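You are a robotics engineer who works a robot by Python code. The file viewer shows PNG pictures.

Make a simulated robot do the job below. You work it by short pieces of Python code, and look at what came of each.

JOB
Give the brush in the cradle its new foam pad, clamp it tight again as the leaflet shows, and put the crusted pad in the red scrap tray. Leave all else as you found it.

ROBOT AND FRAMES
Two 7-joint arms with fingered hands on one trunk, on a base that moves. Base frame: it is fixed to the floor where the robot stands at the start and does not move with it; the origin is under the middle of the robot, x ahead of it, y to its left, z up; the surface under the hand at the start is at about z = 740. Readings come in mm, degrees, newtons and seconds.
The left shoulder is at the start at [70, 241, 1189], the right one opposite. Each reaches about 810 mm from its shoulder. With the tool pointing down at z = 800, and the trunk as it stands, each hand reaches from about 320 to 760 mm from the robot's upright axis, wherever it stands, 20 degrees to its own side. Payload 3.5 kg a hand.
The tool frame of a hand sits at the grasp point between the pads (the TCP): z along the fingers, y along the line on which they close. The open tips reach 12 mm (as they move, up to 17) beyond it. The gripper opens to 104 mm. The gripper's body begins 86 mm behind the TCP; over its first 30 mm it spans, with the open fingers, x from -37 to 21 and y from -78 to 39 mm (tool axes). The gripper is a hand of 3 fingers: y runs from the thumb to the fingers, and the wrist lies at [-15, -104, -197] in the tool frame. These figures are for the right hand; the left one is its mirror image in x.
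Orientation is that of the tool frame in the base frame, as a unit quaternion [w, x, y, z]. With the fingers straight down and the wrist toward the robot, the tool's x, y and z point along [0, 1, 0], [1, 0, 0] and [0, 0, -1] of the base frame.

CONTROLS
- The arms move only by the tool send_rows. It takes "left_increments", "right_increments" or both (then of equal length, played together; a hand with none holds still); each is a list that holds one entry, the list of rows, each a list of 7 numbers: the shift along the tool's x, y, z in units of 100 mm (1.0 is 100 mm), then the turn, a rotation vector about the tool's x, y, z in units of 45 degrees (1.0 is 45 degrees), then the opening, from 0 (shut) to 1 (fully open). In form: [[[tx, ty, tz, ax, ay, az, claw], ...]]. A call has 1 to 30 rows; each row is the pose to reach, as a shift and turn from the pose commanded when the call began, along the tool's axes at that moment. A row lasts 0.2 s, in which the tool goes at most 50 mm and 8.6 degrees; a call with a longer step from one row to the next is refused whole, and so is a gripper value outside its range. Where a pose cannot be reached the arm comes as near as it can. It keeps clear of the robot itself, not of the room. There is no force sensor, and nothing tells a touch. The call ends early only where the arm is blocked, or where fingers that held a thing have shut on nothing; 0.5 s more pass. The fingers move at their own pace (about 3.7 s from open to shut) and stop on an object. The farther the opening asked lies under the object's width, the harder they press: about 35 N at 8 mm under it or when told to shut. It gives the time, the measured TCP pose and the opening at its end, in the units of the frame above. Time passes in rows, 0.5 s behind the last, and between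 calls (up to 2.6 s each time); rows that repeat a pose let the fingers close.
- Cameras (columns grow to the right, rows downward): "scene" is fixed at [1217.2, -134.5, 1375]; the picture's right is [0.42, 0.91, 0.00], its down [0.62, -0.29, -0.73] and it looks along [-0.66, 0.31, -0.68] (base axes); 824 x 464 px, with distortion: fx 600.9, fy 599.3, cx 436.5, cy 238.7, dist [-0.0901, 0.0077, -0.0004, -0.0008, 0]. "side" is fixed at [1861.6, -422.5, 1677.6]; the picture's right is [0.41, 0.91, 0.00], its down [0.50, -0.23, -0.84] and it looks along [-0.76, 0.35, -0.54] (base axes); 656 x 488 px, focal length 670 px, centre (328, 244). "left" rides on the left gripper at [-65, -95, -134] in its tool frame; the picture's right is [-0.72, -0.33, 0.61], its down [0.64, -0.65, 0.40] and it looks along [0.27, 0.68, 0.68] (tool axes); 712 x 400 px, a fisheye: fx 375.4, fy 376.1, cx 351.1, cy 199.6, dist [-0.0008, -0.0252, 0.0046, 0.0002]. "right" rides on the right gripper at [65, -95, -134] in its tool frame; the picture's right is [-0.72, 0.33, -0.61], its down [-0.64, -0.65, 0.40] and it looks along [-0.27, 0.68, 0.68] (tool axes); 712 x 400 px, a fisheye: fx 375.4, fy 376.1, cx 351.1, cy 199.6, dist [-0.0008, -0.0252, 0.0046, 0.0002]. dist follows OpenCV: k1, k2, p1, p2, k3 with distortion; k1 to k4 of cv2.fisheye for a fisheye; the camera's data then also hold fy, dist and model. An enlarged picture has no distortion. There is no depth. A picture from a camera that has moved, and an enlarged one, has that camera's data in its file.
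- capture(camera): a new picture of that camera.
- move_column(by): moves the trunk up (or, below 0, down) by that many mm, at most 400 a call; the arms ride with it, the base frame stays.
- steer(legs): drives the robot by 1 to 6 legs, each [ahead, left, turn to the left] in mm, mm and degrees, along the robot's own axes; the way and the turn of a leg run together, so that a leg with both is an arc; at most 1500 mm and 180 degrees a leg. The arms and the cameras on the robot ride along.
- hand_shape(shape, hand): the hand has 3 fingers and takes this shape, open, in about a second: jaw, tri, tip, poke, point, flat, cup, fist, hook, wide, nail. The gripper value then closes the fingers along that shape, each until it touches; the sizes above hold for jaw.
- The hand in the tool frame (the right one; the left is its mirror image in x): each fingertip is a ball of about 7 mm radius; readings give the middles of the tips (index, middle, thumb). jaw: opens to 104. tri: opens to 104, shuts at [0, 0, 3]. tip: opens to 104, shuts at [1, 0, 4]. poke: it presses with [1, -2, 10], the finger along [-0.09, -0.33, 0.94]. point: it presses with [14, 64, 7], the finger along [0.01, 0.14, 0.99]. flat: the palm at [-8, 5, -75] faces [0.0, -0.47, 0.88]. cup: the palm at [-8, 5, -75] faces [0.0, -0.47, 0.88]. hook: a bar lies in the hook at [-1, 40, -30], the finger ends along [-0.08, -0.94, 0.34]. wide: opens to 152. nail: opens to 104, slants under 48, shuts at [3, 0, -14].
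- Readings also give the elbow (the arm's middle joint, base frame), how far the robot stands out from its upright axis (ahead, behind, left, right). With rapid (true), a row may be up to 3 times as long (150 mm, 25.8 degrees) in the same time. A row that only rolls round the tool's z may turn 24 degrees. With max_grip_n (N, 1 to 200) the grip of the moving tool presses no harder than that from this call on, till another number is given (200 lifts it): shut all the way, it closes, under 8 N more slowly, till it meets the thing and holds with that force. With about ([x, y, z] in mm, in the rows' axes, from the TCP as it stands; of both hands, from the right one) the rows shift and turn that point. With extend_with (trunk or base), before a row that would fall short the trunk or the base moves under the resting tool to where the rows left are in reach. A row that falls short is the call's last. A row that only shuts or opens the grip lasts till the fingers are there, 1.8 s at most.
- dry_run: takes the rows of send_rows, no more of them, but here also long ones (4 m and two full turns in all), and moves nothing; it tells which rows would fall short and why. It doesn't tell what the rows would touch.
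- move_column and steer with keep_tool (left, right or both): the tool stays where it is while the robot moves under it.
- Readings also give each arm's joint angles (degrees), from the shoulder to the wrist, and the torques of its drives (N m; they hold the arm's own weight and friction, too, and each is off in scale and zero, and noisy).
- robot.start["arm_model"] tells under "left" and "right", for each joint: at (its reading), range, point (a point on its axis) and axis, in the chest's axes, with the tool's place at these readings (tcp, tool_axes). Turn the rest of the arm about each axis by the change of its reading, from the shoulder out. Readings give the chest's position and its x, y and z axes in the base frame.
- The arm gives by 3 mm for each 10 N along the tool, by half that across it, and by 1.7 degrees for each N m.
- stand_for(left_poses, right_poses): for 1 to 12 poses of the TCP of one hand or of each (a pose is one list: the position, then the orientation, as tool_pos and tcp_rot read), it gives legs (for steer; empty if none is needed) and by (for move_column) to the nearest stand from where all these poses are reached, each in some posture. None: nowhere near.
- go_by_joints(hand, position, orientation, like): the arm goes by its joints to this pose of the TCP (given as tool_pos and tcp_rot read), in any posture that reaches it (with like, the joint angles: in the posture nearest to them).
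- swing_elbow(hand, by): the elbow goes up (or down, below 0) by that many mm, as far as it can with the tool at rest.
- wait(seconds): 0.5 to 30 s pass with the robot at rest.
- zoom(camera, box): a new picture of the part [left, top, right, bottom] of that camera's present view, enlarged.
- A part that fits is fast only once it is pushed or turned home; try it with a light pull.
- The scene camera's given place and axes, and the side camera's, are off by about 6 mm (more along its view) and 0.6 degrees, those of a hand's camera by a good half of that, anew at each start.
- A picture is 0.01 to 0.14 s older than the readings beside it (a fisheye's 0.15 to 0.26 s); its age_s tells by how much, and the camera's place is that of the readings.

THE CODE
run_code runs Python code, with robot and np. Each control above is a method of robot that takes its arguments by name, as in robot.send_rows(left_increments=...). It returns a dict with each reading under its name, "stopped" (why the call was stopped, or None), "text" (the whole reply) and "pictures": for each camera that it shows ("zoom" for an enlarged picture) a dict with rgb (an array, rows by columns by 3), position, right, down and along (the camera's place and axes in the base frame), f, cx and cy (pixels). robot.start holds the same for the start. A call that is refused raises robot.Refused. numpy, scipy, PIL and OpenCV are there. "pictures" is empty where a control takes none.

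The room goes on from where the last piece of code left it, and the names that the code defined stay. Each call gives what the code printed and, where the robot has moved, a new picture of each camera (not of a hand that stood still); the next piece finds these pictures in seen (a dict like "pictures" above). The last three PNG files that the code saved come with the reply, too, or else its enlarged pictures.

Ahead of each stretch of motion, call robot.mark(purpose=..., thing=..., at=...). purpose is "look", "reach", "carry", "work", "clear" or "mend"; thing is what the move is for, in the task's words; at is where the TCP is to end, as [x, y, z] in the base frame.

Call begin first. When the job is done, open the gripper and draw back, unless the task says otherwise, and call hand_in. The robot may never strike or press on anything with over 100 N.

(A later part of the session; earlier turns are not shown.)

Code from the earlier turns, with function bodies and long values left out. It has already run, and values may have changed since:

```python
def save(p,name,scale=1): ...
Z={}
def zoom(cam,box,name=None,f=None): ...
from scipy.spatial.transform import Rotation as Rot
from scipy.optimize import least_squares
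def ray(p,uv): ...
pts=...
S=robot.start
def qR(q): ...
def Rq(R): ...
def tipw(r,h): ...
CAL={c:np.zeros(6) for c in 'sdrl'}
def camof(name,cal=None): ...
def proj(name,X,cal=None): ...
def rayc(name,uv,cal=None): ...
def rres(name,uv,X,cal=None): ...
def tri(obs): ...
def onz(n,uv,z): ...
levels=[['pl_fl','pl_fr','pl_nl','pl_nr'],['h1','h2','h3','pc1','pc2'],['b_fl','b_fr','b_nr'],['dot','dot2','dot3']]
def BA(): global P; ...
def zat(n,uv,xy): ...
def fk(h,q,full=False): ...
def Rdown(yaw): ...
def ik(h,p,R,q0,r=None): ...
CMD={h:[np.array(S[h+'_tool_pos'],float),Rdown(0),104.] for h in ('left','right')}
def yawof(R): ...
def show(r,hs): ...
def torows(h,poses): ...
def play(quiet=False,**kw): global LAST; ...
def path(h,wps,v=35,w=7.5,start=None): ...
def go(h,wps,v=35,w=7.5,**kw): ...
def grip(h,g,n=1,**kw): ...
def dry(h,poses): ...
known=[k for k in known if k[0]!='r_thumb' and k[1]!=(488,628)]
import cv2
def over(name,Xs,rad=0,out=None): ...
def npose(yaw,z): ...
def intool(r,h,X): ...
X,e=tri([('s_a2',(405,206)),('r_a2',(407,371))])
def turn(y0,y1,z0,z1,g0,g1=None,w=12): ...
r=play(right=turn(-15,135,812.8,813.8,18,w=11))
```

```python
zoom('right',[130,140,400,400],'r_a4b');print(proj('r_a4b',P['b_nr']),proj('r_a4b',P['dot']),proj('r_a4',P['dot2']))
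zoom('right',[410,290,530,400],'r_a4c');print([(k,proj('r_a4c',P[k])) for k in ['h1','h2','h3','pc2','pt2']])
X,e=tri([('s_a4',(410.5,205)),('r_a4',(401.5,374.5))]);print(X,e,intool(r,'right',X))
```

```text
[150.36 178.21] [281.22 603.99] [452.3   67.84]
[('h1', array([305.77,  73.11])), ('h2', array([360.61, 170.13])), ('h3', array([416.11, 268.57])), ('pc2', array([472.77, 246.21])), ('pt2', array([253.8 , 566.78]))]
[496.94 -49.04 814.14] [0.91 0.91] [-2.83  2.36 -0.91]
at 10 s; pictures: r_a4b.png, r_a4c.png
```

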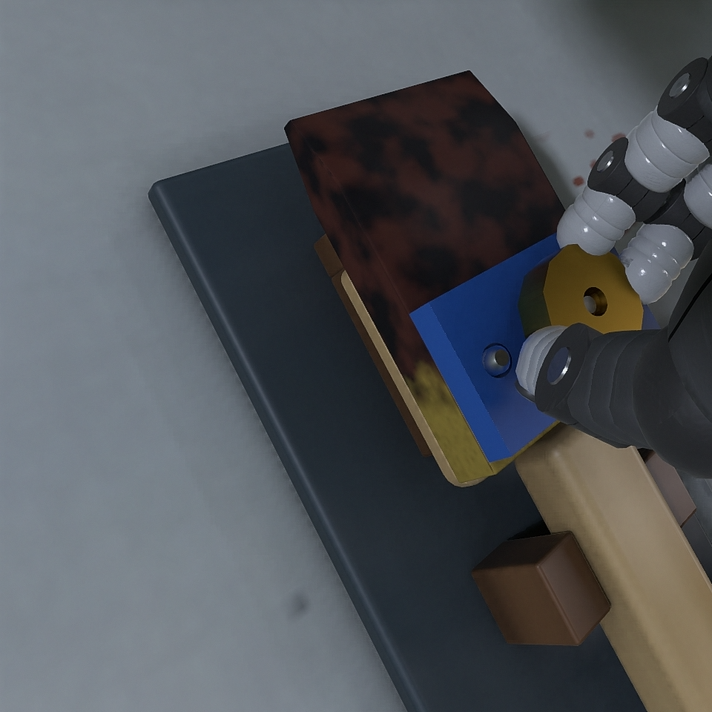

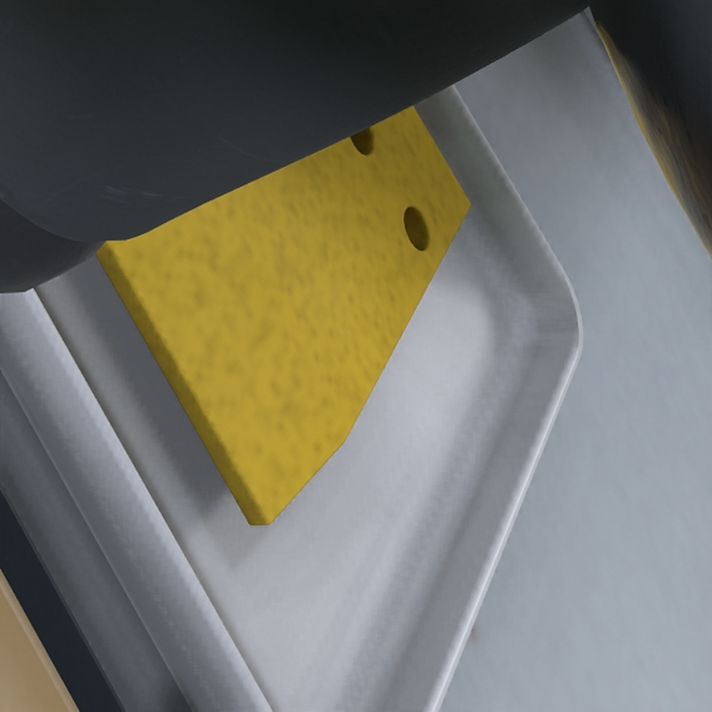

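```python
pts['b_nr'].append(('r_a4b',(156,183)));pts['dot'].append(('r_a4b',(299,604)));pts['h3'].append(('r_a4c',(416.5,228.5)));pts['pc2'].append(('r_a4c',(470,204)));pts['pt2'].append(('r_a4c',(268,524)))
pts['dot'].append(('r_a2',(287,217)));pts['dot'].pop()
known=[k for k in known if k[0][0] not in 'rl']
BA()
X,e=tri([('s_a4',(410.5,205)),('r_a4',(401.5,374.5))]);print(X,e,intool(r,'right',X))
```

```text
{'s': array([-4.94,  2.01,  3.05, -1.1 ,  0.74, -0.66]), 'd': array([ 1.58, -5.17, -3.6 , -0.19,  0.04, -0.59]), 'r': array([-0.28,  3.42,  1.58,  0.14, -0.61,  0.3 ]), 'l': array([  1.51,   2.22, -11.18,  -0.46,  -0.16,   0.5 ])}
nut [493.93 -48.14 810.47] [0.15 0.13 0.11 0.14 0.32]
pl_fl [503.81 -16.21 796.17] [0.07 0.09 0.64 0.08 0.57]
pl_fr [518.9  -70.25 796.08] [0.18 0.22 0.18 0.36]
pl_nl [468.98 -25.83 796.01] [0.11 0.34 0.2  0.15]
pl_nr [484.07 -79.89 796.12] [0.1  0.23 0.17 0.06 0.21]
tip_l [418.43 -39.55 779.82] [0.46 0.24 0.55 0.29]
tip_r [434.19 -93.64 780.54] [0.19 0.64 0.28 0.25]
h1 [534.95 129.96 759.28] [0.15 0.23 0.08 0.19]
h2 [554.2  135.49 759.33] [0.1  0.16 0.07 0.05]
h3 [573.27 141.11 759.32] [0.06 0.33 0.12 0.2  3.33]
pc1 [521.57 147.89 759.2 ] [0.25 0.09 0.15 0.3 ]
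pc2 [574.8  163.43 759.16] [0.28 0.92 0.23 0.18 3.91]
pt1 [547.09  60.55 752.24] [0.11 0.3  0.25 0.12]
pt2 [600.29  75.88 752.52] [0.5  0.15 0.43 0.35 2.45]
b_fl [658.41  49.09 747.59] [0.34 0.09 0.38 0.1 ]
b_fr [685.2  -45.28 747.43] [0.11 0.92 0.31]
b_nr [ 435.85 -115.77  746.86] [0.37 0.43 0.3  0.42 2.61]
dot [537.72 -97.15 738.69] [0.21 1.47 0.68 0.69 2.97]
dot2 [424.11  54.05 739.09] [0.19 0.09 0.06]
dot3 [446.8   64.01 739.09] [0.29 0.21 0.07 0.64]
[0.65 1.13 1.66 0.66 0.63 0.6  1.33 2.22 1.73 0.94 0.36]
[497.54 -48.98 813.12] [0.11 0.11] [-3.28  1.98  0.11]
at 10 s; pictures: none, as the robot has not moved
```

```python
for n,rr in [('r_head',S),('r_a4',r),('r_a4b',r)]:
    p=Z[n];R=qR(rr['right_tcp_rot']);print(n,intool(rr,'right',p['position']),(R.T@p['along']).round(4).tolist(),(R.T@p['right']).round(4).tolist())
for n in ['r_a4b','r_a4c']:
    for k in pts:
        for m,uv in pts[k]:
            if m==n: print(k,n,rres(n,uv,P[k]))
c=robot.capture(camera='right');print(c['text'][:600]);print({k:v for k,v in c['pictures']['right'].items() if k!='rgb'})
def posekey(n): return (n[0],)+tuple(np.round(Z[n]['position'],1))
PC={}
def camof(name,cal=None):
    p=Z[name];C=(CAL if cal is None else cal);c=C[name[0]]
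    R=np.array([p['right'],p['down'],p['along']],float).T
    o=np.array(p['position'])+R@c[:3];R=R@Rot.from_rotvec(np.radians(c[3:])).as_matrix()
    e=C.get(posekey(name))
    if e is not None:
        t=o+R@np.array([0,30,175.]);Q=Rot.from_rotvec(np.radians(e[3:])).as_matrix();o=t+Q@(o-t)+e[:3];R=Q@R
    return o,R,p
def BA(sp=.6,sa=.25,verbose=True):
    global P
    names=list(pts);keys=list('sdrl')+sorted({posekey(n) for k in names for n,_ in pts[k] if n[0] in 'rl'})
    x0=np.concatenate([CAL.get(c,np.zeros(6)) for c in keys]+[tri(pts[k])[0] for k in names]);m=6*len(keys)
    def un(x): return {c:x[6*i:6*i+6] for i,c in enumerate(keys)},{k:x[m+3*i:m+3+3*i] for i,k in enumerate(names)}
    used={n for k in names for n,_ in pts[k]}|{k[0] for k in known}
    def f(x):
        cal,P=un(x);r=[];cc={n:camof(n,cal) for n in used}
        def rr(n,uv,X):
            o,R,p=cc[n];d=R@np.array([(uv[0]-p['cx'])/p['f'],(uv[1]-p['cy'])/p['f'],1]);v=X-o;return v-d*(v@d)/(d@d)
        for c in keys: r.append(cal[c]/(np.array([5,5,9,.5,.5,.5])*(1 if c in 'sd' else .55) if isinstance(c,str) else np.array([sp]*3+[sa]*3)))
        for k in names:
            for n,uv in pts[k]: r.append(rr(n,uv,P[k])/.3)
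        for n,uv,X in known: r.append(rr(n,uv,X)/1.2)
        for L in levels:
            zz=np.array([P[k][2] for k in L]);r.append((zz-zz.mean())/.3)
        return np.concatenate(r)
    s=least_squares(f,x0,max_nfev=12);cal,P=un(s.x);CAL.update(cal)
    for k in keys: print(k if isinstance(k,str) else (k[0],float(k[1])),CAL[k])
    if verbose:
        for k in names: print(k,P[k],np.array([np.linalg.norm(rres(n,uv,P[k])) for n,uv in pts[k]]))
        print(np.array([np.linalg.norm(rres(n,uv,X)) for n,uv,X in known]))
BA()
X,e=tri([('s_a4',(410.5,205)),('r_a4',(401.5,374.5))]);print(X,e,intool(r,'right',X))
```

```text
r_head [  65.61  -95.39 -132.76] [-0.2674, 0.685, 0.6776] [-0.7192, 0.3261, -0.6135]
r_a4 [  63.32  -93.69 -134.54] [-0.2646, 0.6842, 0.6797] [-0.7216, 0.327, -0.6102]
r_a4b [  63.32  -93.69 -134.54] [-0.2646, 0.6842, 0.6797] [-0.7216, 0.327, -0.6102]
b_nr r_a4b [-2.25  0.73  1.11]
dot r_a4b [-2.86 -0.63 -0.49]
h3 r_a4c [ 3.3  -0.47  0.11]
pc2 r_a4c [ 3.88 -0.41  0.33]
pt2 r_a4c [ 1.79 -1.36 -0.99]
taken
{'position': array([ 517.8, -164.9,  946.8]), 'right': array([0.28, 0.74, 0.62]), 'down': array([ 0.91, -0.01, -0.41]), 'along': array([-0.29,  0.68, -0.67]), 'f': 375.4, 'cx': 351.1, 'cy': 199.6, 'fy': 376.1, 'dist': array([-0.  , -0.03,  0.  ,  0.  ]), 'model': 'fisheye', 'age_s': 0.164}
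s [-4.18  2.9   5.78 -1.04  0.61 -0.39]
d [ 2.76 -4.57  2.65 -0.17 -0.04 -0.32]
r [-1.96  1.47  2.41 -0.15  0.01  0.42]
l [ 1.41  1.31 -9.82 -0.23 -0.    0.16]
('l', 295.3) [-0.16 -0.05  0.03  0.16  0.11  0.01]
('r', 370.1) [0.08 0.22 0.01 0.03 0.02 0.59]
('r', 474.3) [-0.13 -0.65  0.13 -0.04  0.02  0.12]
('r', 517.8) [ 0.1  -0.6  -0.26 -0.09  0.18 -1.02]
nut [494.72 -48.38 812.26] [0.15 0.06 0.11 0.13 0.11]
pl_fl [504.57 -16.75 797.96] [0.16 0.09 0.57 0.09 0.26]
pl_fr [519.52 -70.51 798.01] [0.15 0.16 0.18 0.16]
pl_nl [469.88 -26.2  797.82] [0.12 0.3  0.2  0.17]
pl_nr [484.88 -80.02 798.14] [0.09 0.06 0.24 0.09 0.14]
tip_l [419.67 -39.91 781.89] [0.44 0.39 0.61 0.33]
tip_r [435.28 -93.7  782.84] [0.13 0.35 0.23 0.2 ]
h1 [535.59 128.57 760.32] [0.12 0.03 0.07 0.09]
h2 [554.76 134.07 760.33] [0.07 0.05 0.06 0.02]
h3 [573.94 139.62 760.29] [0.14 0.12 0.11 0.14 0.06]
pc1 [522.25 146.4  760.17] [0.36 0.29 0.05 0.23]
pc2 [575.59 161.81 760.1 ] [0.19 0.4  0.37 0.26 0.18]
pt1 [547.72  59.45 753.73] [0.11 0.25 0.22 0.11]
pt2 [600.86  74.62 753.78] [0.47 0.13 0.49 0.29 0.3 ]
b_fl [658.69  47.95 749.28] [0.09 0.35 0.27 0.33]
b_fr [685.59 -46.18 749.56] [0.09 0.28 0.22]
b_nr [ 436.88 -115.68  749.45] [0.14 0.36 0.23 0.16 0.08]
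dot [537.72 -97.85 740.58] [0.17 0.35 0.28 0.02 0.24]
dot2 [425.22  53.08 740.97] [0.19 0.13 0.11]
dot3 [447.89  62.89 740.92] [0.19 0.12 0.08 0.23]
[1.29 0.95 1.09 0.52 0.79 1.36 1.05 1.11 1.24 0.2  0.43]
[496.41 -49.1  813.19] [0.27 0.27] [-2.4   2.69  0.03]
at 10 s; pictures: none, as the robot has not moved
```

```python
OFF=np.array([-1.3,3.1,0]);NUT=np.array([495.2,-48.7])
robot.mark(purpose='work',thing='clamp nut of the brush (regrip for the next half turn)',at=npose(-45,813.5).tolist())
r=play(right=[(CMD['right'][0],CMD['right'][1],48)]+turn(135,-45,813.8,813.5,48,w=15))
zoom('scene',[232,150,332,225],'s_a5');zoom('right',[260,180,420,340],'r_a5');zoom('left',[565,0,645,40],'l_a5')
```

```text
right t 14.5 pos [492.5, -45.2, 813.4] cmd [493.93 -45.59 813.5 ] yaw -45.1 z [-0.006, -0.002, -1.0] gap 48.7 tips [[5.7, 30.0, 3.7], [-11.0, 30.9, 2.7], [0.0, -30.8, 1.9]] 
   q [42.8, -1.6, -54.5, 86.5, -10.6, -112.1, 89.8] tq [10.06, -3.49, 3.37, 3.05, -0.48, -0.05, -0.01] chest [49.7, -0.0, 1192.7] stop None
at 14 s; pictures: scene, right, side, s_a5.png, r_a5.png, l_a5.png
```

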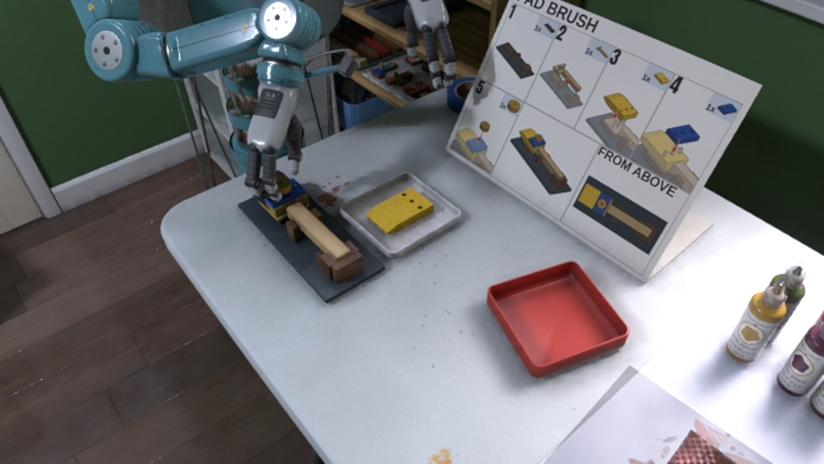

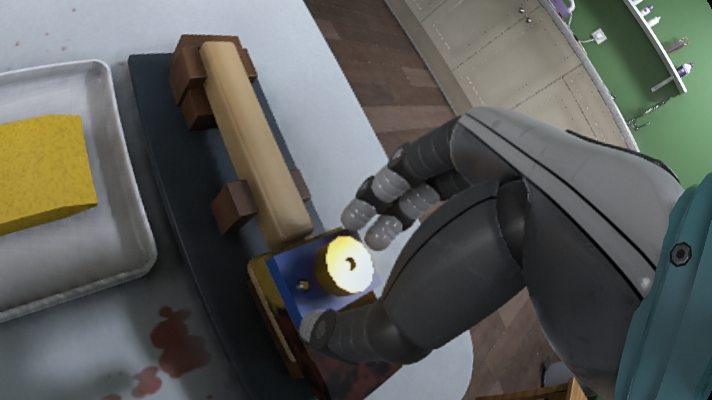

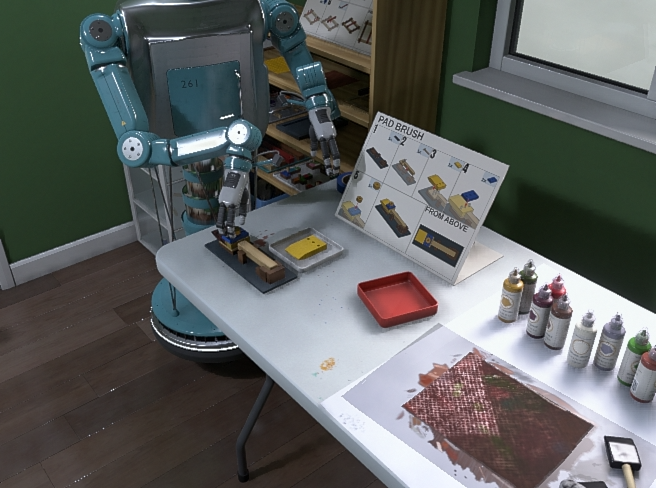

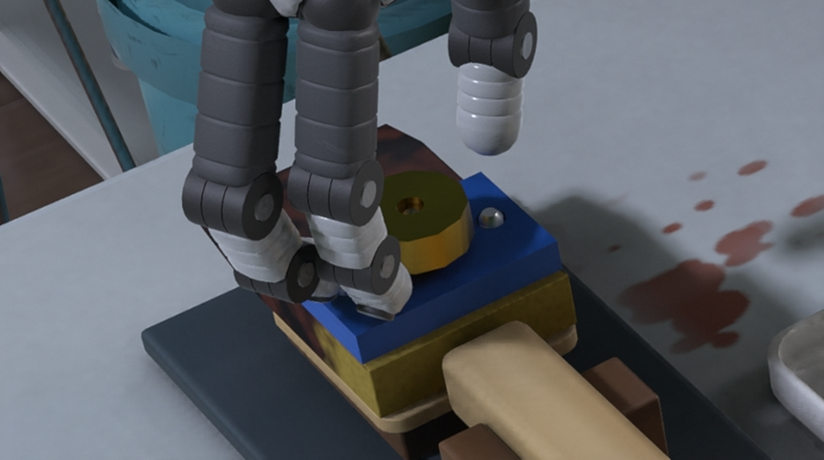

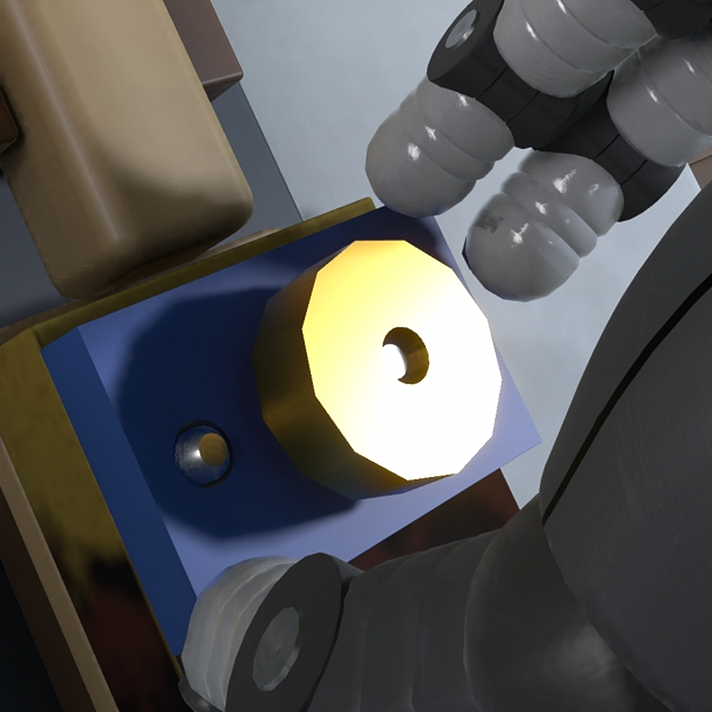

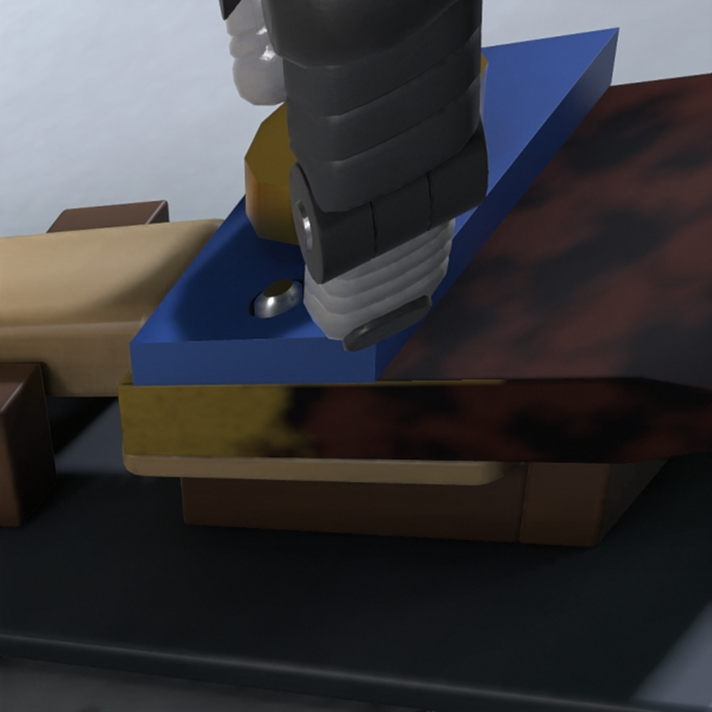

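```python
X,e=tri([('s_a5',(410.5,205.5)),('r_a5',(405.5,355))]);print('nut',X,e,intool(r,'right',X))
Y,e=tri([('s_a5',(558,242)),('r_a5',(78,326))]);print('plate',Y,e,X-Y,P['nut']-P['pl_fl'])
NUT=np.array([495.9,-48.7])
robot.mark(purpose='work',thing='clamp nut of the brush (unscrew)',at=npose(135,814.8).tolist())
r=play(right=[(CMD['right'][0],CMD['right'][1],18)]+turn(-45,135,813.5,814.8,18,w=12),max_grip_n=18)
zoom('scene',[232,150,332,225],'s_a6');zoom('right',[260,180,420,340],'r_a6');zoom('left',[565,0,645,40],'l_a6')
```

```text
nut [495.51 -48.58 812.29] [0.36 0.36] [-0.25  4.53  1.1 ]
plate [506.99 -16.91 798.92] [0.47 0.47] [-11.48 -31.68  13.37] [ -9.85 -31.63  14.3 ]
right t 19.6 pos [495.4, -51.7, 815.6] cmd [497.17 -51.81 814.8 ] yaw 135.3 z [-0.001, 0.002, -1.0] gap 20.8 tips [[6.7, 16.7, 4.2], [-11.1, 17.3, 4.1], [0.1, -17.9, 2.1]] 
   q [70.3, 8.1, -68.0, 47.3, 94.9, -90.5, -101.7] tq [13.99, -0.6, 5.65, 1.87, 0.43, 0.21, -0.03] chest [49.6, -0.4, 1192.5] stop None
at 20 s; pictures: scene, right, side, s_a6.png, r_a6.png, l_a6.png
```

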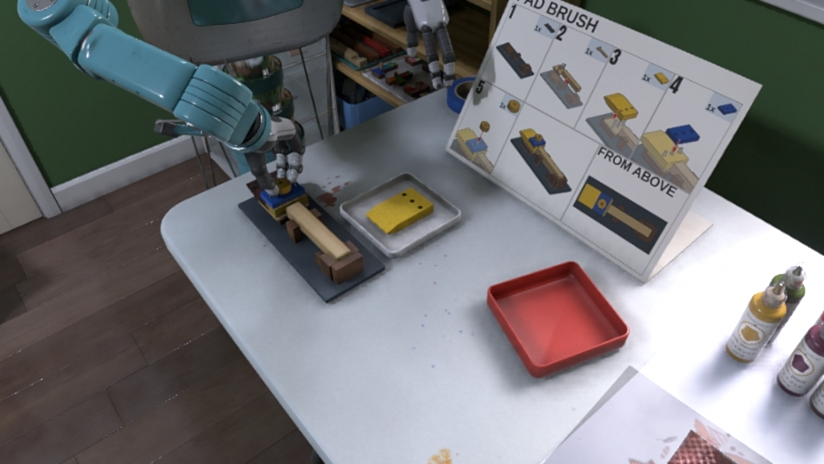

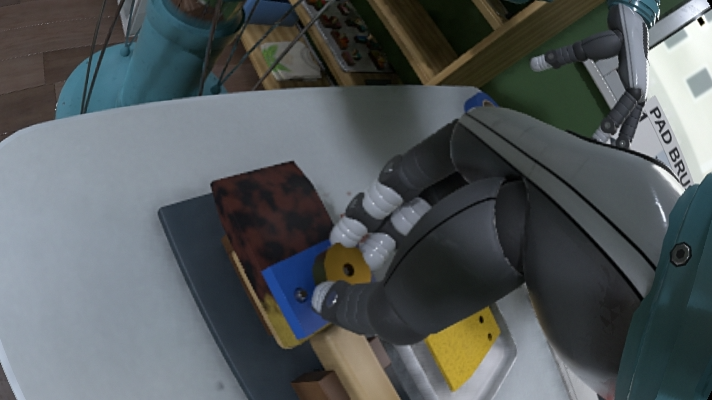

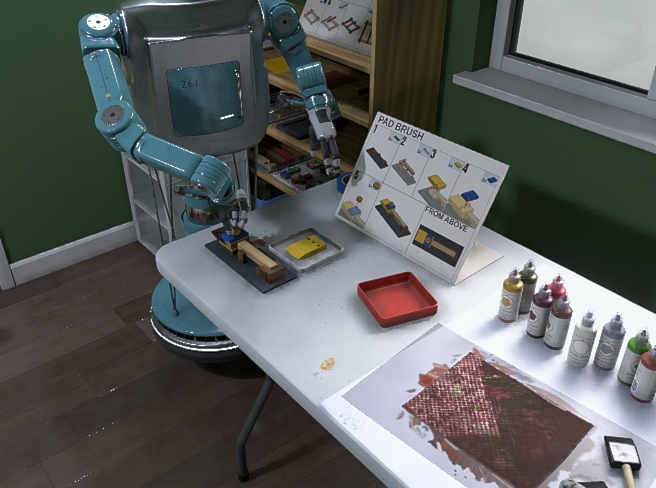

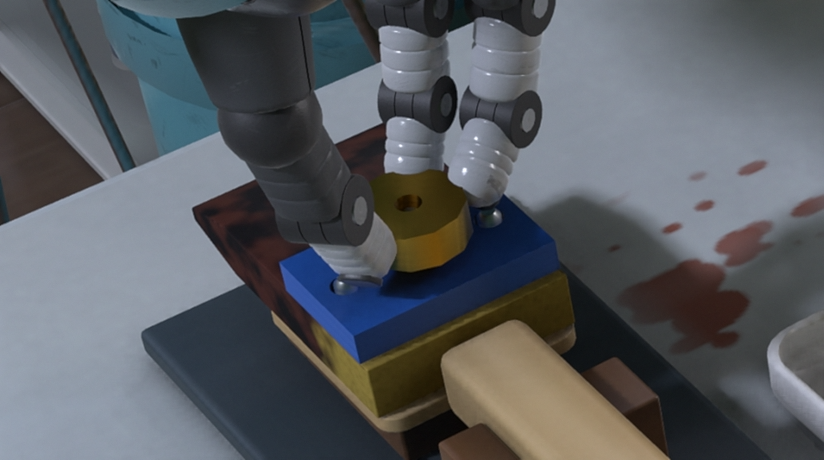

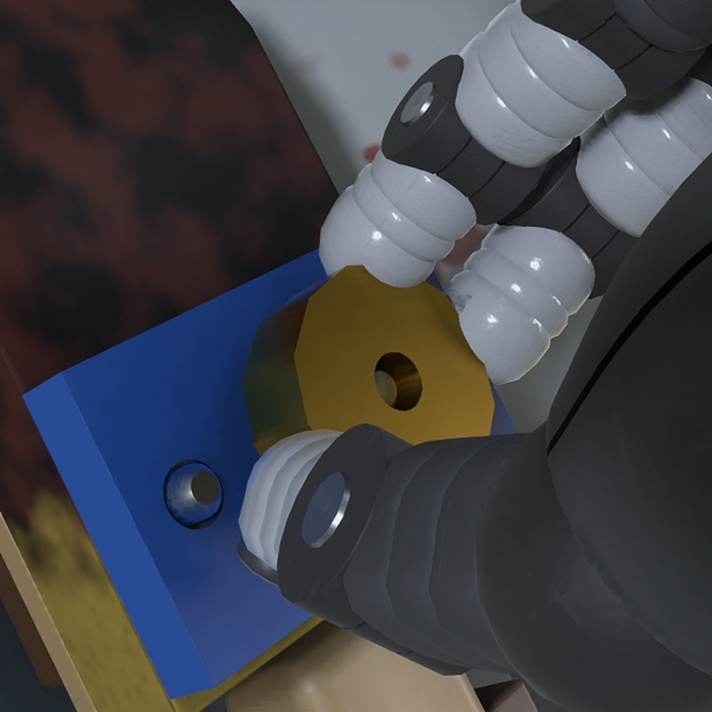

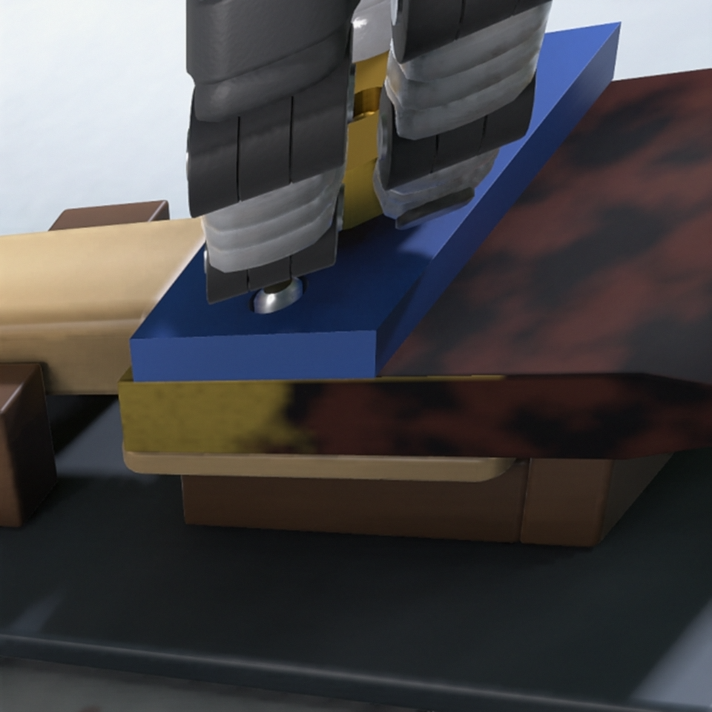

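```python
def look3(tag):
    a=zoom('scene',[232,150,332,225]);b=zoom('right',[300,215,400,315]);c=zoom('left',[565,0,645,40])
    Z['s_'+tag]=a;Z['r_'+tag]=b;Z['l_'+tag]=c
    A=cv2.resize(a['rgb'][100:440,260:600],(712,712),interpolation=cv2.INTER_CUBIC)
    save(np.hstack([A,b['rgb'],c['rgb']]),'m_'+tag+'.png')
def unstroke(z0,z1):
    robot.mark(purpose='work',thing='clamp nut of the brush (regrip for the next half turn)',at=npose(-45,z0).tolist())
    r=play(right=[(CMD['right'][0],CMD['right'][1],45)]+turn(135,-45,CMD['right'][0][2],z0,45,w=16),quiet=True)
    if r['stopped']: return r
    robot.mark(purpose='work',thing='clamp nut of the brush (unscrew)',at=npose(135,z1).tolist())
    return play(right=[(CMD['right'][0],CMD['right'][1],18)]+turn(-45,135,z0,z1,18,w=13),max_grip_n=18)
r=unstroke(813.6,815.6);look3('b3')
```

```text
right t 28.6 pos [495.1, -53.3, 814.9] cmd [497.17 -51.81 815.6 ] yaw 135.0 z [0.002, 0.001, -1.0] gap 21.9 tips [[5.8, 17.4, 4.3], [-11.3, 18.0, 4.5], [1.2, -17.0, 1.9]] 
   q [71.3, 8.7, -70.6, 47.9, 97.2, -89.3, -101.2] tq [15.09, -1.11, 5.51, 2.13, 0.41, 0.17, 0.0] chest [49.8, -0.3, 1192.1] stop None
at 29 s; pictures: scene, side
```

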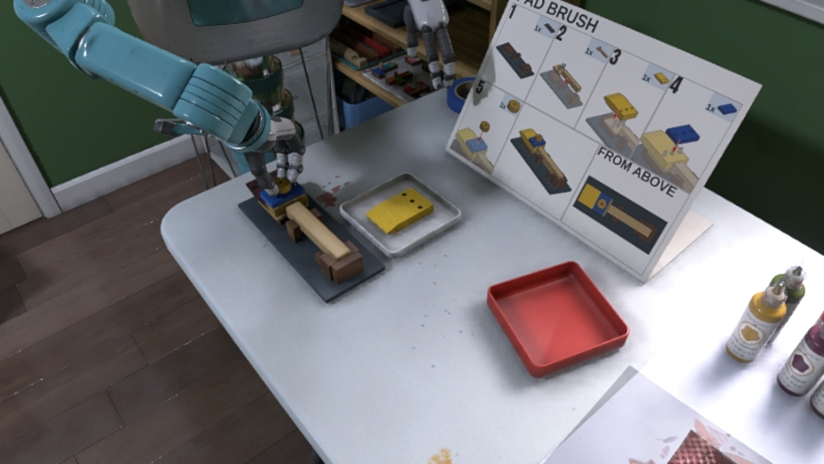

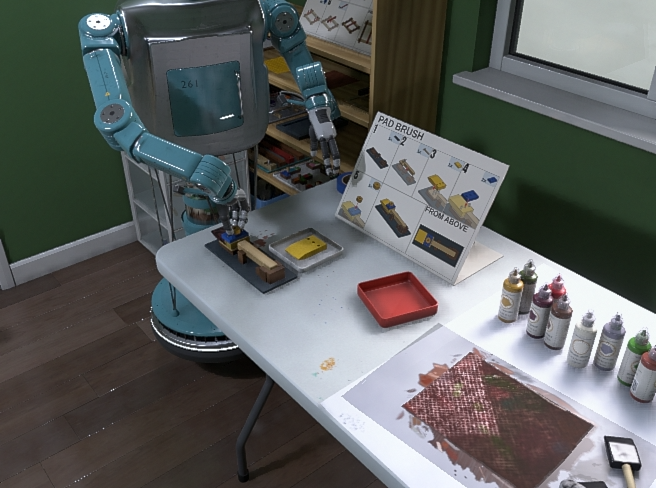

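View /workdir/runs/start0/m_b3.png

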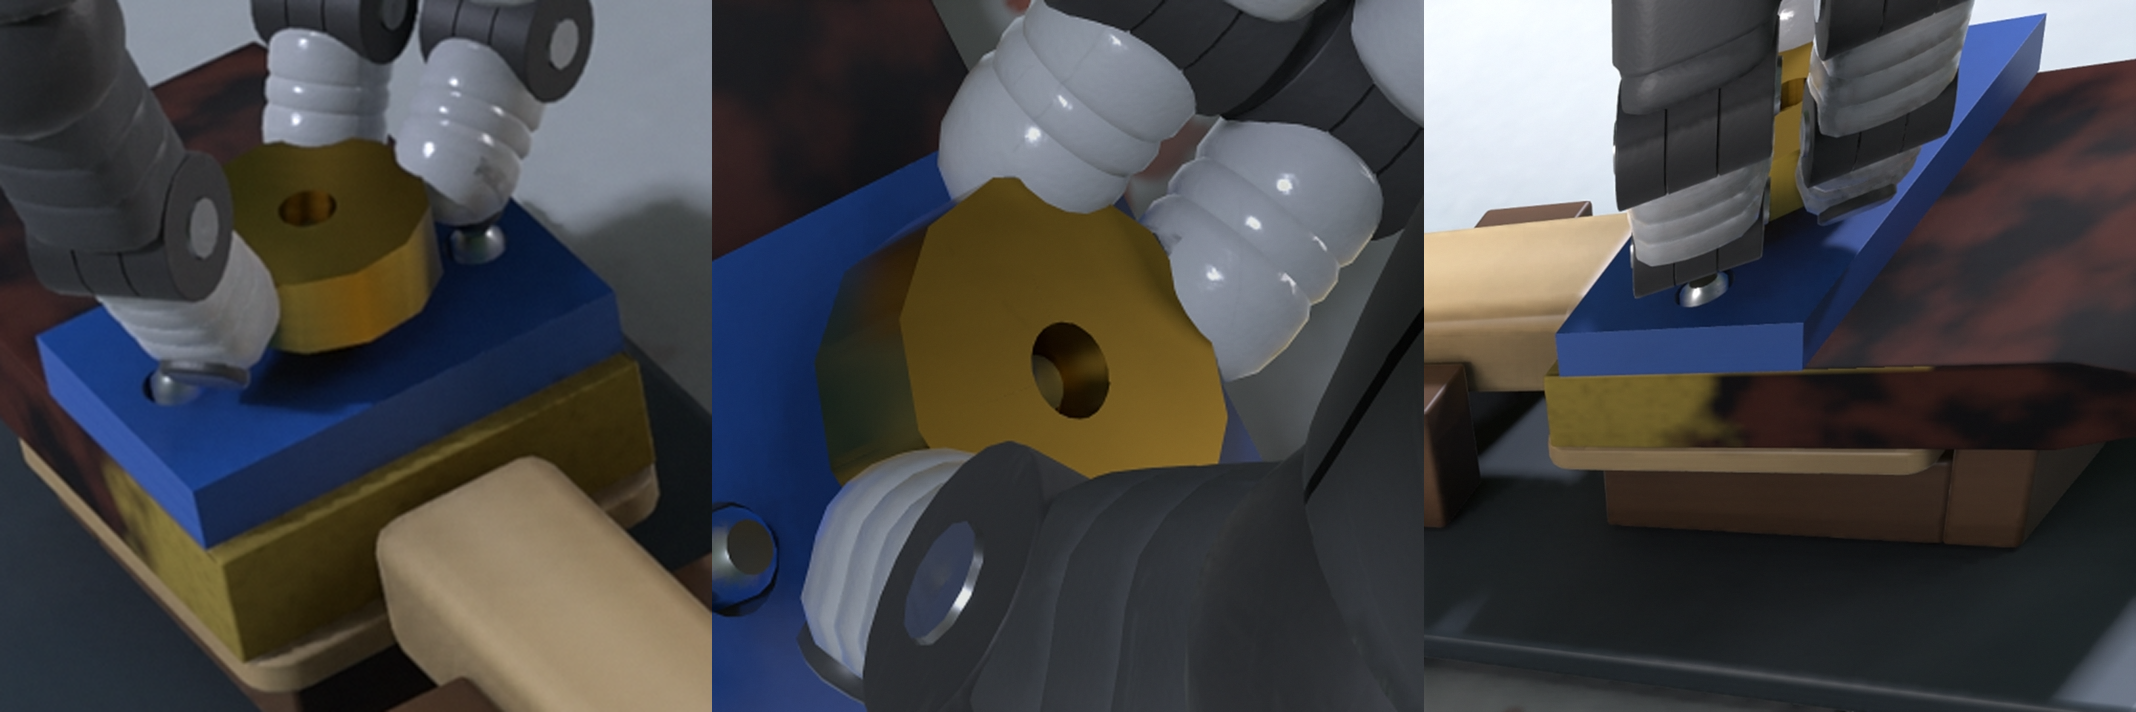

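```python
def look3(tag):
    a=zoom('scene',[232,150,332,225]);b=zoom('right',[300,215,400,315]);c=zoom('left',[565,0,645,40])
    Z['s_'+tag]=a;Z['r_'+tag]=b;Z['l_'+tag]=c
    save(np.hstack([a['rgb'][60:460,260:600],b['rgb'][150:550,180:540],c['rgb'][150:550,100:560]]),'m_'+tag+'.png')
def shift(n0,n1,box):
    l,t,rr,b=box;T=Z[n0]['rgb'][t:b,l:rr];I=Z[n1]['rgb'][max(t-60,0):b+60,max(l-60,0):rr+60]
    m=cv2.matchTemplate(I,T,cv2.TM_CCOEFF_NORMED);y,x=np.unravel_index(m.argmax(),m.shape);return int(x+max(l-60,0)-l),int(y+max(t-60,0)-t),round(float(m.max()),2)
r=unstroke(814.2,816.0);look3('b4');print(shift('l_a5','l_b4',(240,345,440,450)),shift('l_a5','l_b3',(240,345,440,450)))
```

```text
right t 37.9 pos [495.1, -52.7, 815.5] cmd [497.17 -51.81 816.  ] yaw 135.0 z [-0.001, 0.002, -1.0] gap 20.8 tips [[6.4, 17.6, 3.7], [-11.1, 18.3, 4.4], [0.7, -17.5, 2.4]] 
   q [72.2, 8.7, -72.9, 47.3, 99.5, -88.6, -101.6] tq [15.5, -0.41, 5.82, 1.49, 0.3, 0.39, -0.01] chest [49.5, -0.3, 1192.5] stop None
(-2, -3, 0.99) (3, -11, 0.99)
at 38 s; pictures: scene, side, m_b4.png
```

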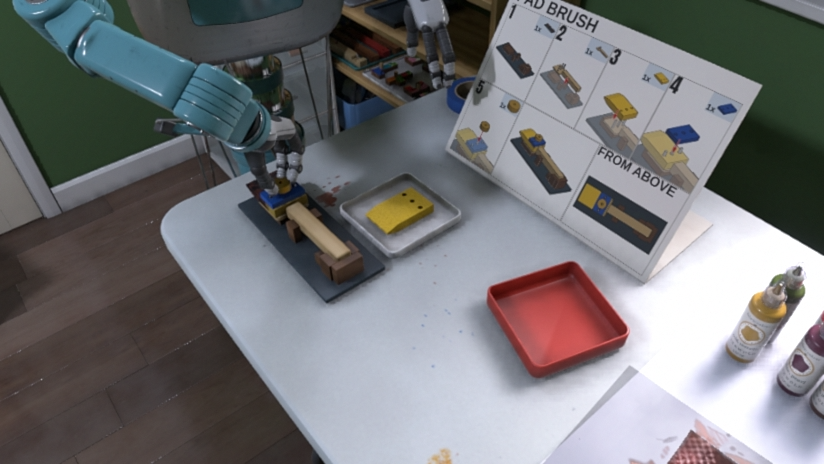

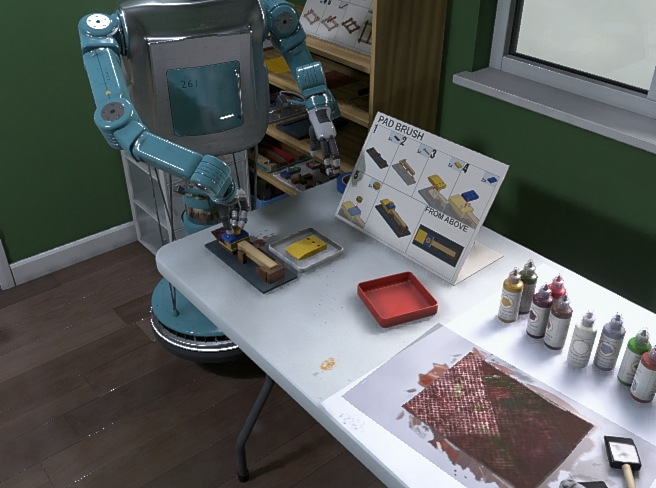

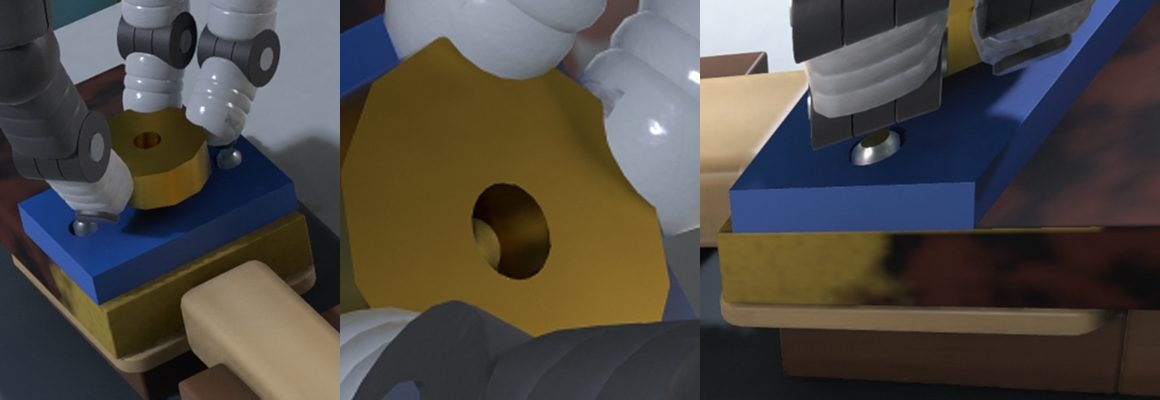

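```python
r=unstroke(814.7,817.3);look3('b5');print(shift('l_a5','l_b5',(240,345,440,450)))
```

```text
right t 46.9 pos [495.6, -52.5, 816.6] cmd [497.17 -51.81 817.3 ] yaw 135.0 z [-0.004, 0.005, -1.0] gap 21.1 tips [[5.5, 17.6, 4.3], [-12.1, 18.3, 2.9], [1.1, -15.5, 1.9]] 
   q [72.9, 9.0, -74.4, 47.5, 101.1, -87.9, -101.6] tq [15.65, -0.81, 6.22, 1.42, 0.1, 0.9, -0.1] chest [49.8, -0.6, 1192.0] stop None
(-7, -12, 0.99)
at 47 s; pictures: scene, side, m_b5.png
```

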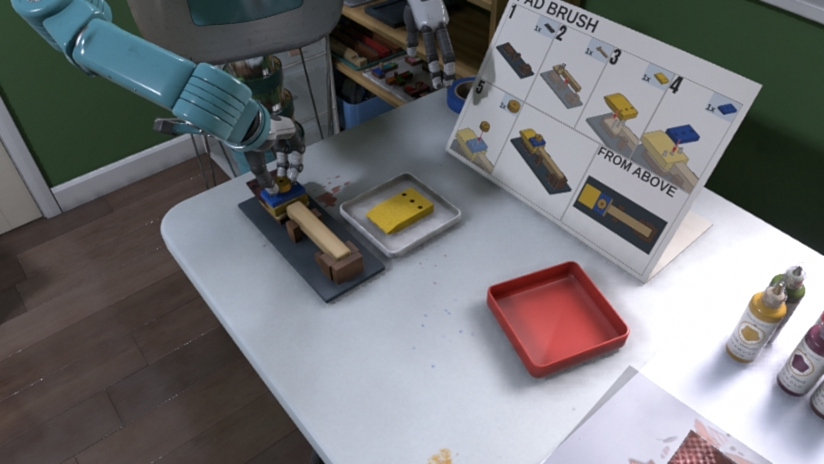

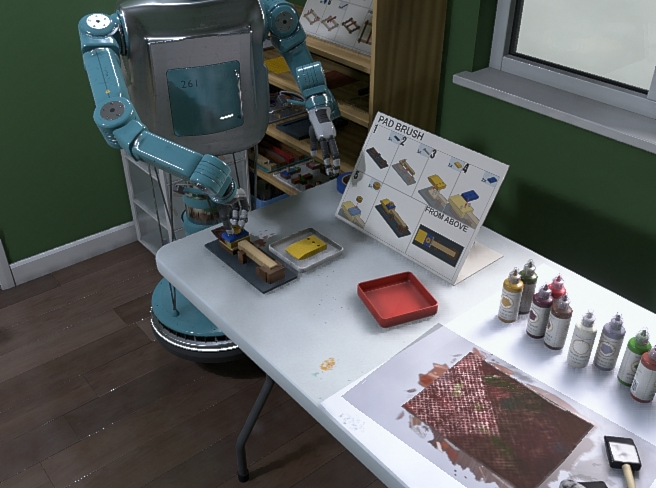

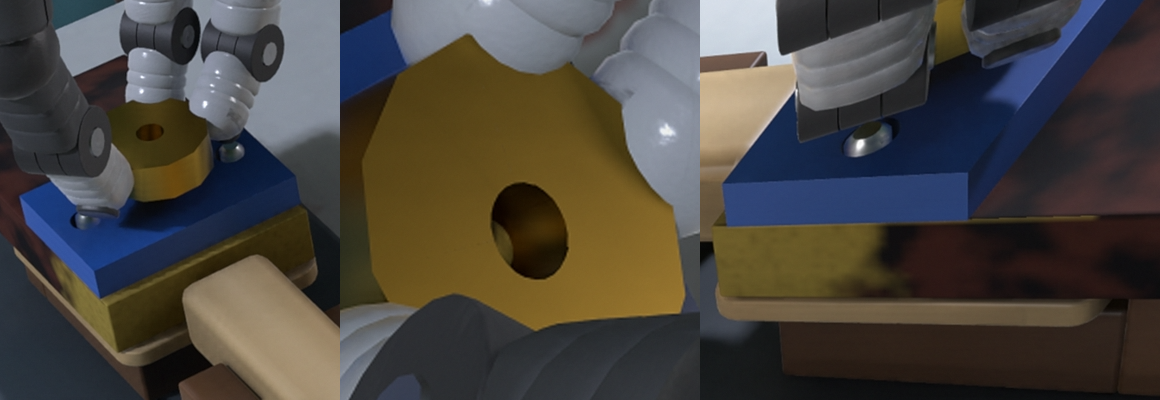

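```python
N=5
for i in range(3):
    z0=812.6+.52*N
    r=unstroke(z0,z0+2.6);N+=1;look3('b%d'%N);s=shift('l_a5','l_b%d'%N,(240,345,440,450));print(N,s)
    if r['stopped'] or s[1]>-4 or s[2]<.9 or abs(s[0])>20 or s[1]<-30: break
```

```text
right t 56.6 pos [495.1, -51.5, 818.6] cmd [497.17 -51.81 817.8 ] yaw 135.3 z [0.001, 0.009, -1.0] gap 21.4 tips [[5.9, 17.8, 4.2], [-10.1, 17.4, 3.7], [0.6, -16.1, 2.2]] 
   q [73.7, 9.4, -76.2, 47.9, 103.0, -87.1, -101.8] tq [16.5, -0.89, 6.75, 0.88, 0.25, 0.83, -0.16] chest [49.5, -0.7, 1192.2] stop None
6 (-3, -10, 0.99)
right t 65.8 pos [495.4, -51.7, 818.5] cmd [497.17 -51.81 818.32] yaw 135.0 z [-0.003, 0.003, -1.0] gap 22.3 tips [[5.1, 17.4, 3.6], [-10.9, 18.0, 3.0], [1.4, -15.8, 2.0]] 
   q [74.6, 9.2, -78.5, 47.2, 105.1, -86.2, -102.1] tq [15.29, -0.81, 6.8, 1.04, 0.33, 0.54, -0.09] chest [48.7, -0.7, 1192.0] stop None
7 (-6, -8, 0.99)
right t 74.7 pos [494.4, -52.7, 819.0] cmd [497.17 -51.81 818.84] yaw 134.8 z [-0.003, 0.007, -1.0] gap 21.3 tips [[6.2, 16.9, 4.2], [-10.7, 18.2, 2.8], [1.3, -17.2, 2.2]] 
   q [75.5, 10.1, -80.9, 48.3, 107.4, -85.0, -101.8] tq [15.9, -0.82, 6.37, 1.09, 0.31, 0.35, -0.07] chest [49.1, -0.5, 1192.2] stop None
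8 (3, -15, 0.99)
at 75 s; pictures: scene, side, m_b6.png, m_b7.png, m_b8.png
```

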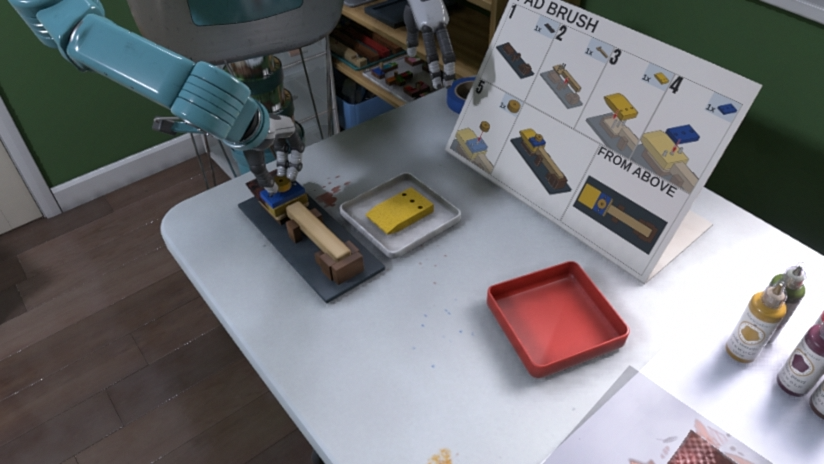

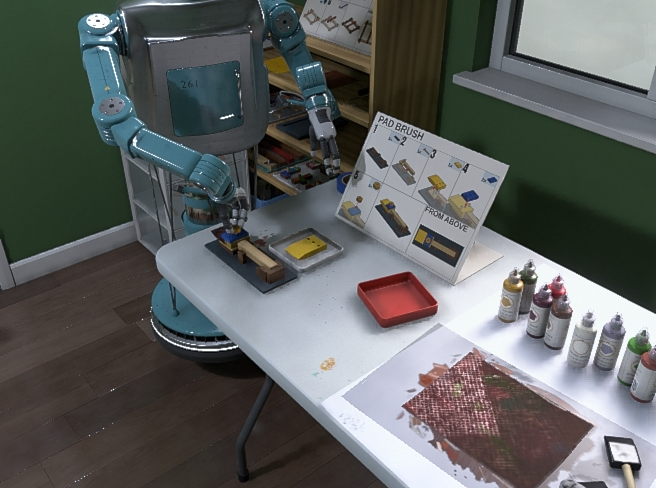

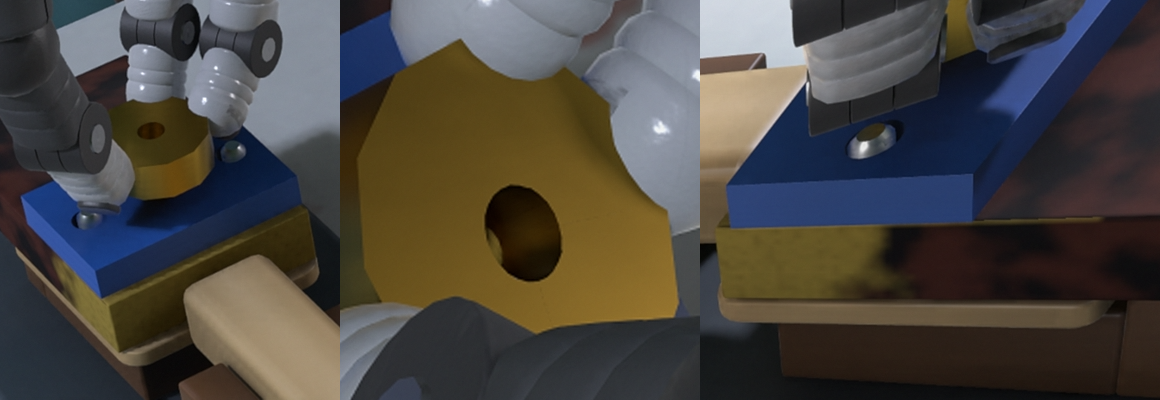

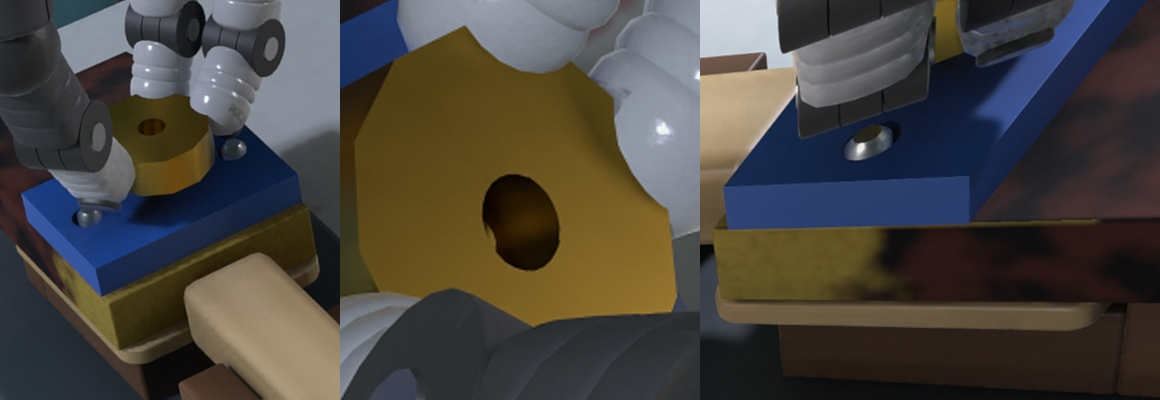

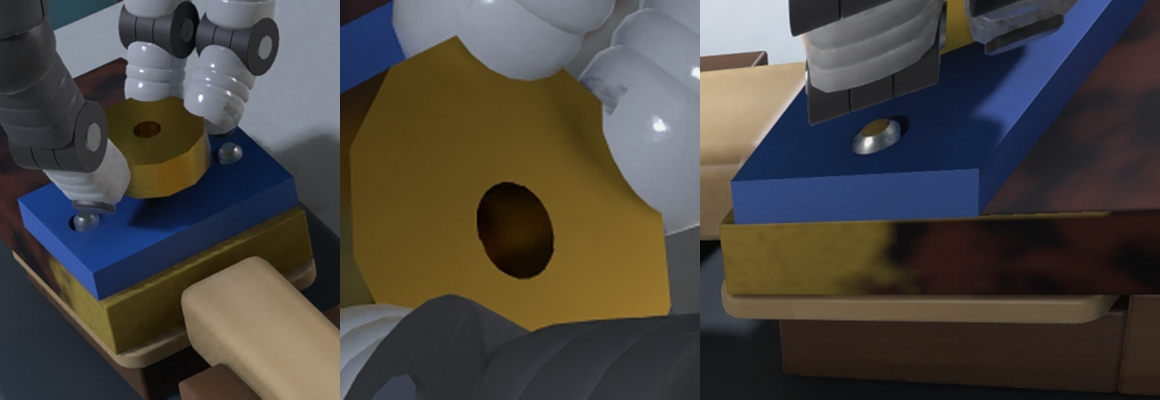

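```python
def nutrel(n):
    a=shift('s_b6','s_'+n,(388,172,446,212));b=shift('s_b6','s_'+n,(320,300,440,400));return a,b,a[1]-b[1]
for n in ['a4','a6','b3','b4','b5','b6','b7','b8']: print(n,nutrel(n))
for i in range(4):
    z0=812.6+.5*N
    r=unstroke(z0,z0+2.5);N+=1;look3('b%d'%N);s=shift('l_a5','l_b%d'%N,(240,345,440,450));print(N,s,nutrel('b%d'%N))
    if r['stopped'] or s[1]>-4 or s[2]<.9 or abs(s[0])>20 or s[1]<-30: break
```

```text
a4 ((-1, 15, 0.75), (1, 6, 0.98), 9)
a6 ((-3, 12, 0.86), (-2, 5, 0.99), 7)
b3 ((-4, 9, 0.87), (-3, 4, 0.99), 5)
b4 ((-4, 10, 0.93), (-3, 7, 0.99), 3)
b5 ((-1, 2, 0.97), (-1, 0, 1.0), 2)
b6 ((0, 0, 1.0), (0, 0, 1.0), 0)
b7 ((1, -4, 0.95), (0, -2, 1.0), -2)
b8 ((-4, -1, 0.96), (-3, 2, 0.99), -3)
right t 83.8 pos [495.3, -50.1, 819.4] cmd [497.17 -51.81 819.1 ] yaw 135.0 z [-0.003, 0.003, -1.0] gap 21.1 tips [[6.4, 17.0, 4.7], [-11.5, 17.3, 3.4], [1.3, -16.6, 3.0]] 
   q [76.4, 9.6, -82.8, 47.7, 109.0, -84.6, -102.3] tq [15.7, -0.29, 6.0, 1.27, 0.37, 0.34, -0.04] chest [50.2, -1.0, 1191.9] stop None
9 (-4, 1, 0.99) ((1, -4, 0.91), (2, 4, 0.99), -8)
at 84 s; pictures: scene, side, m_b9.png
```

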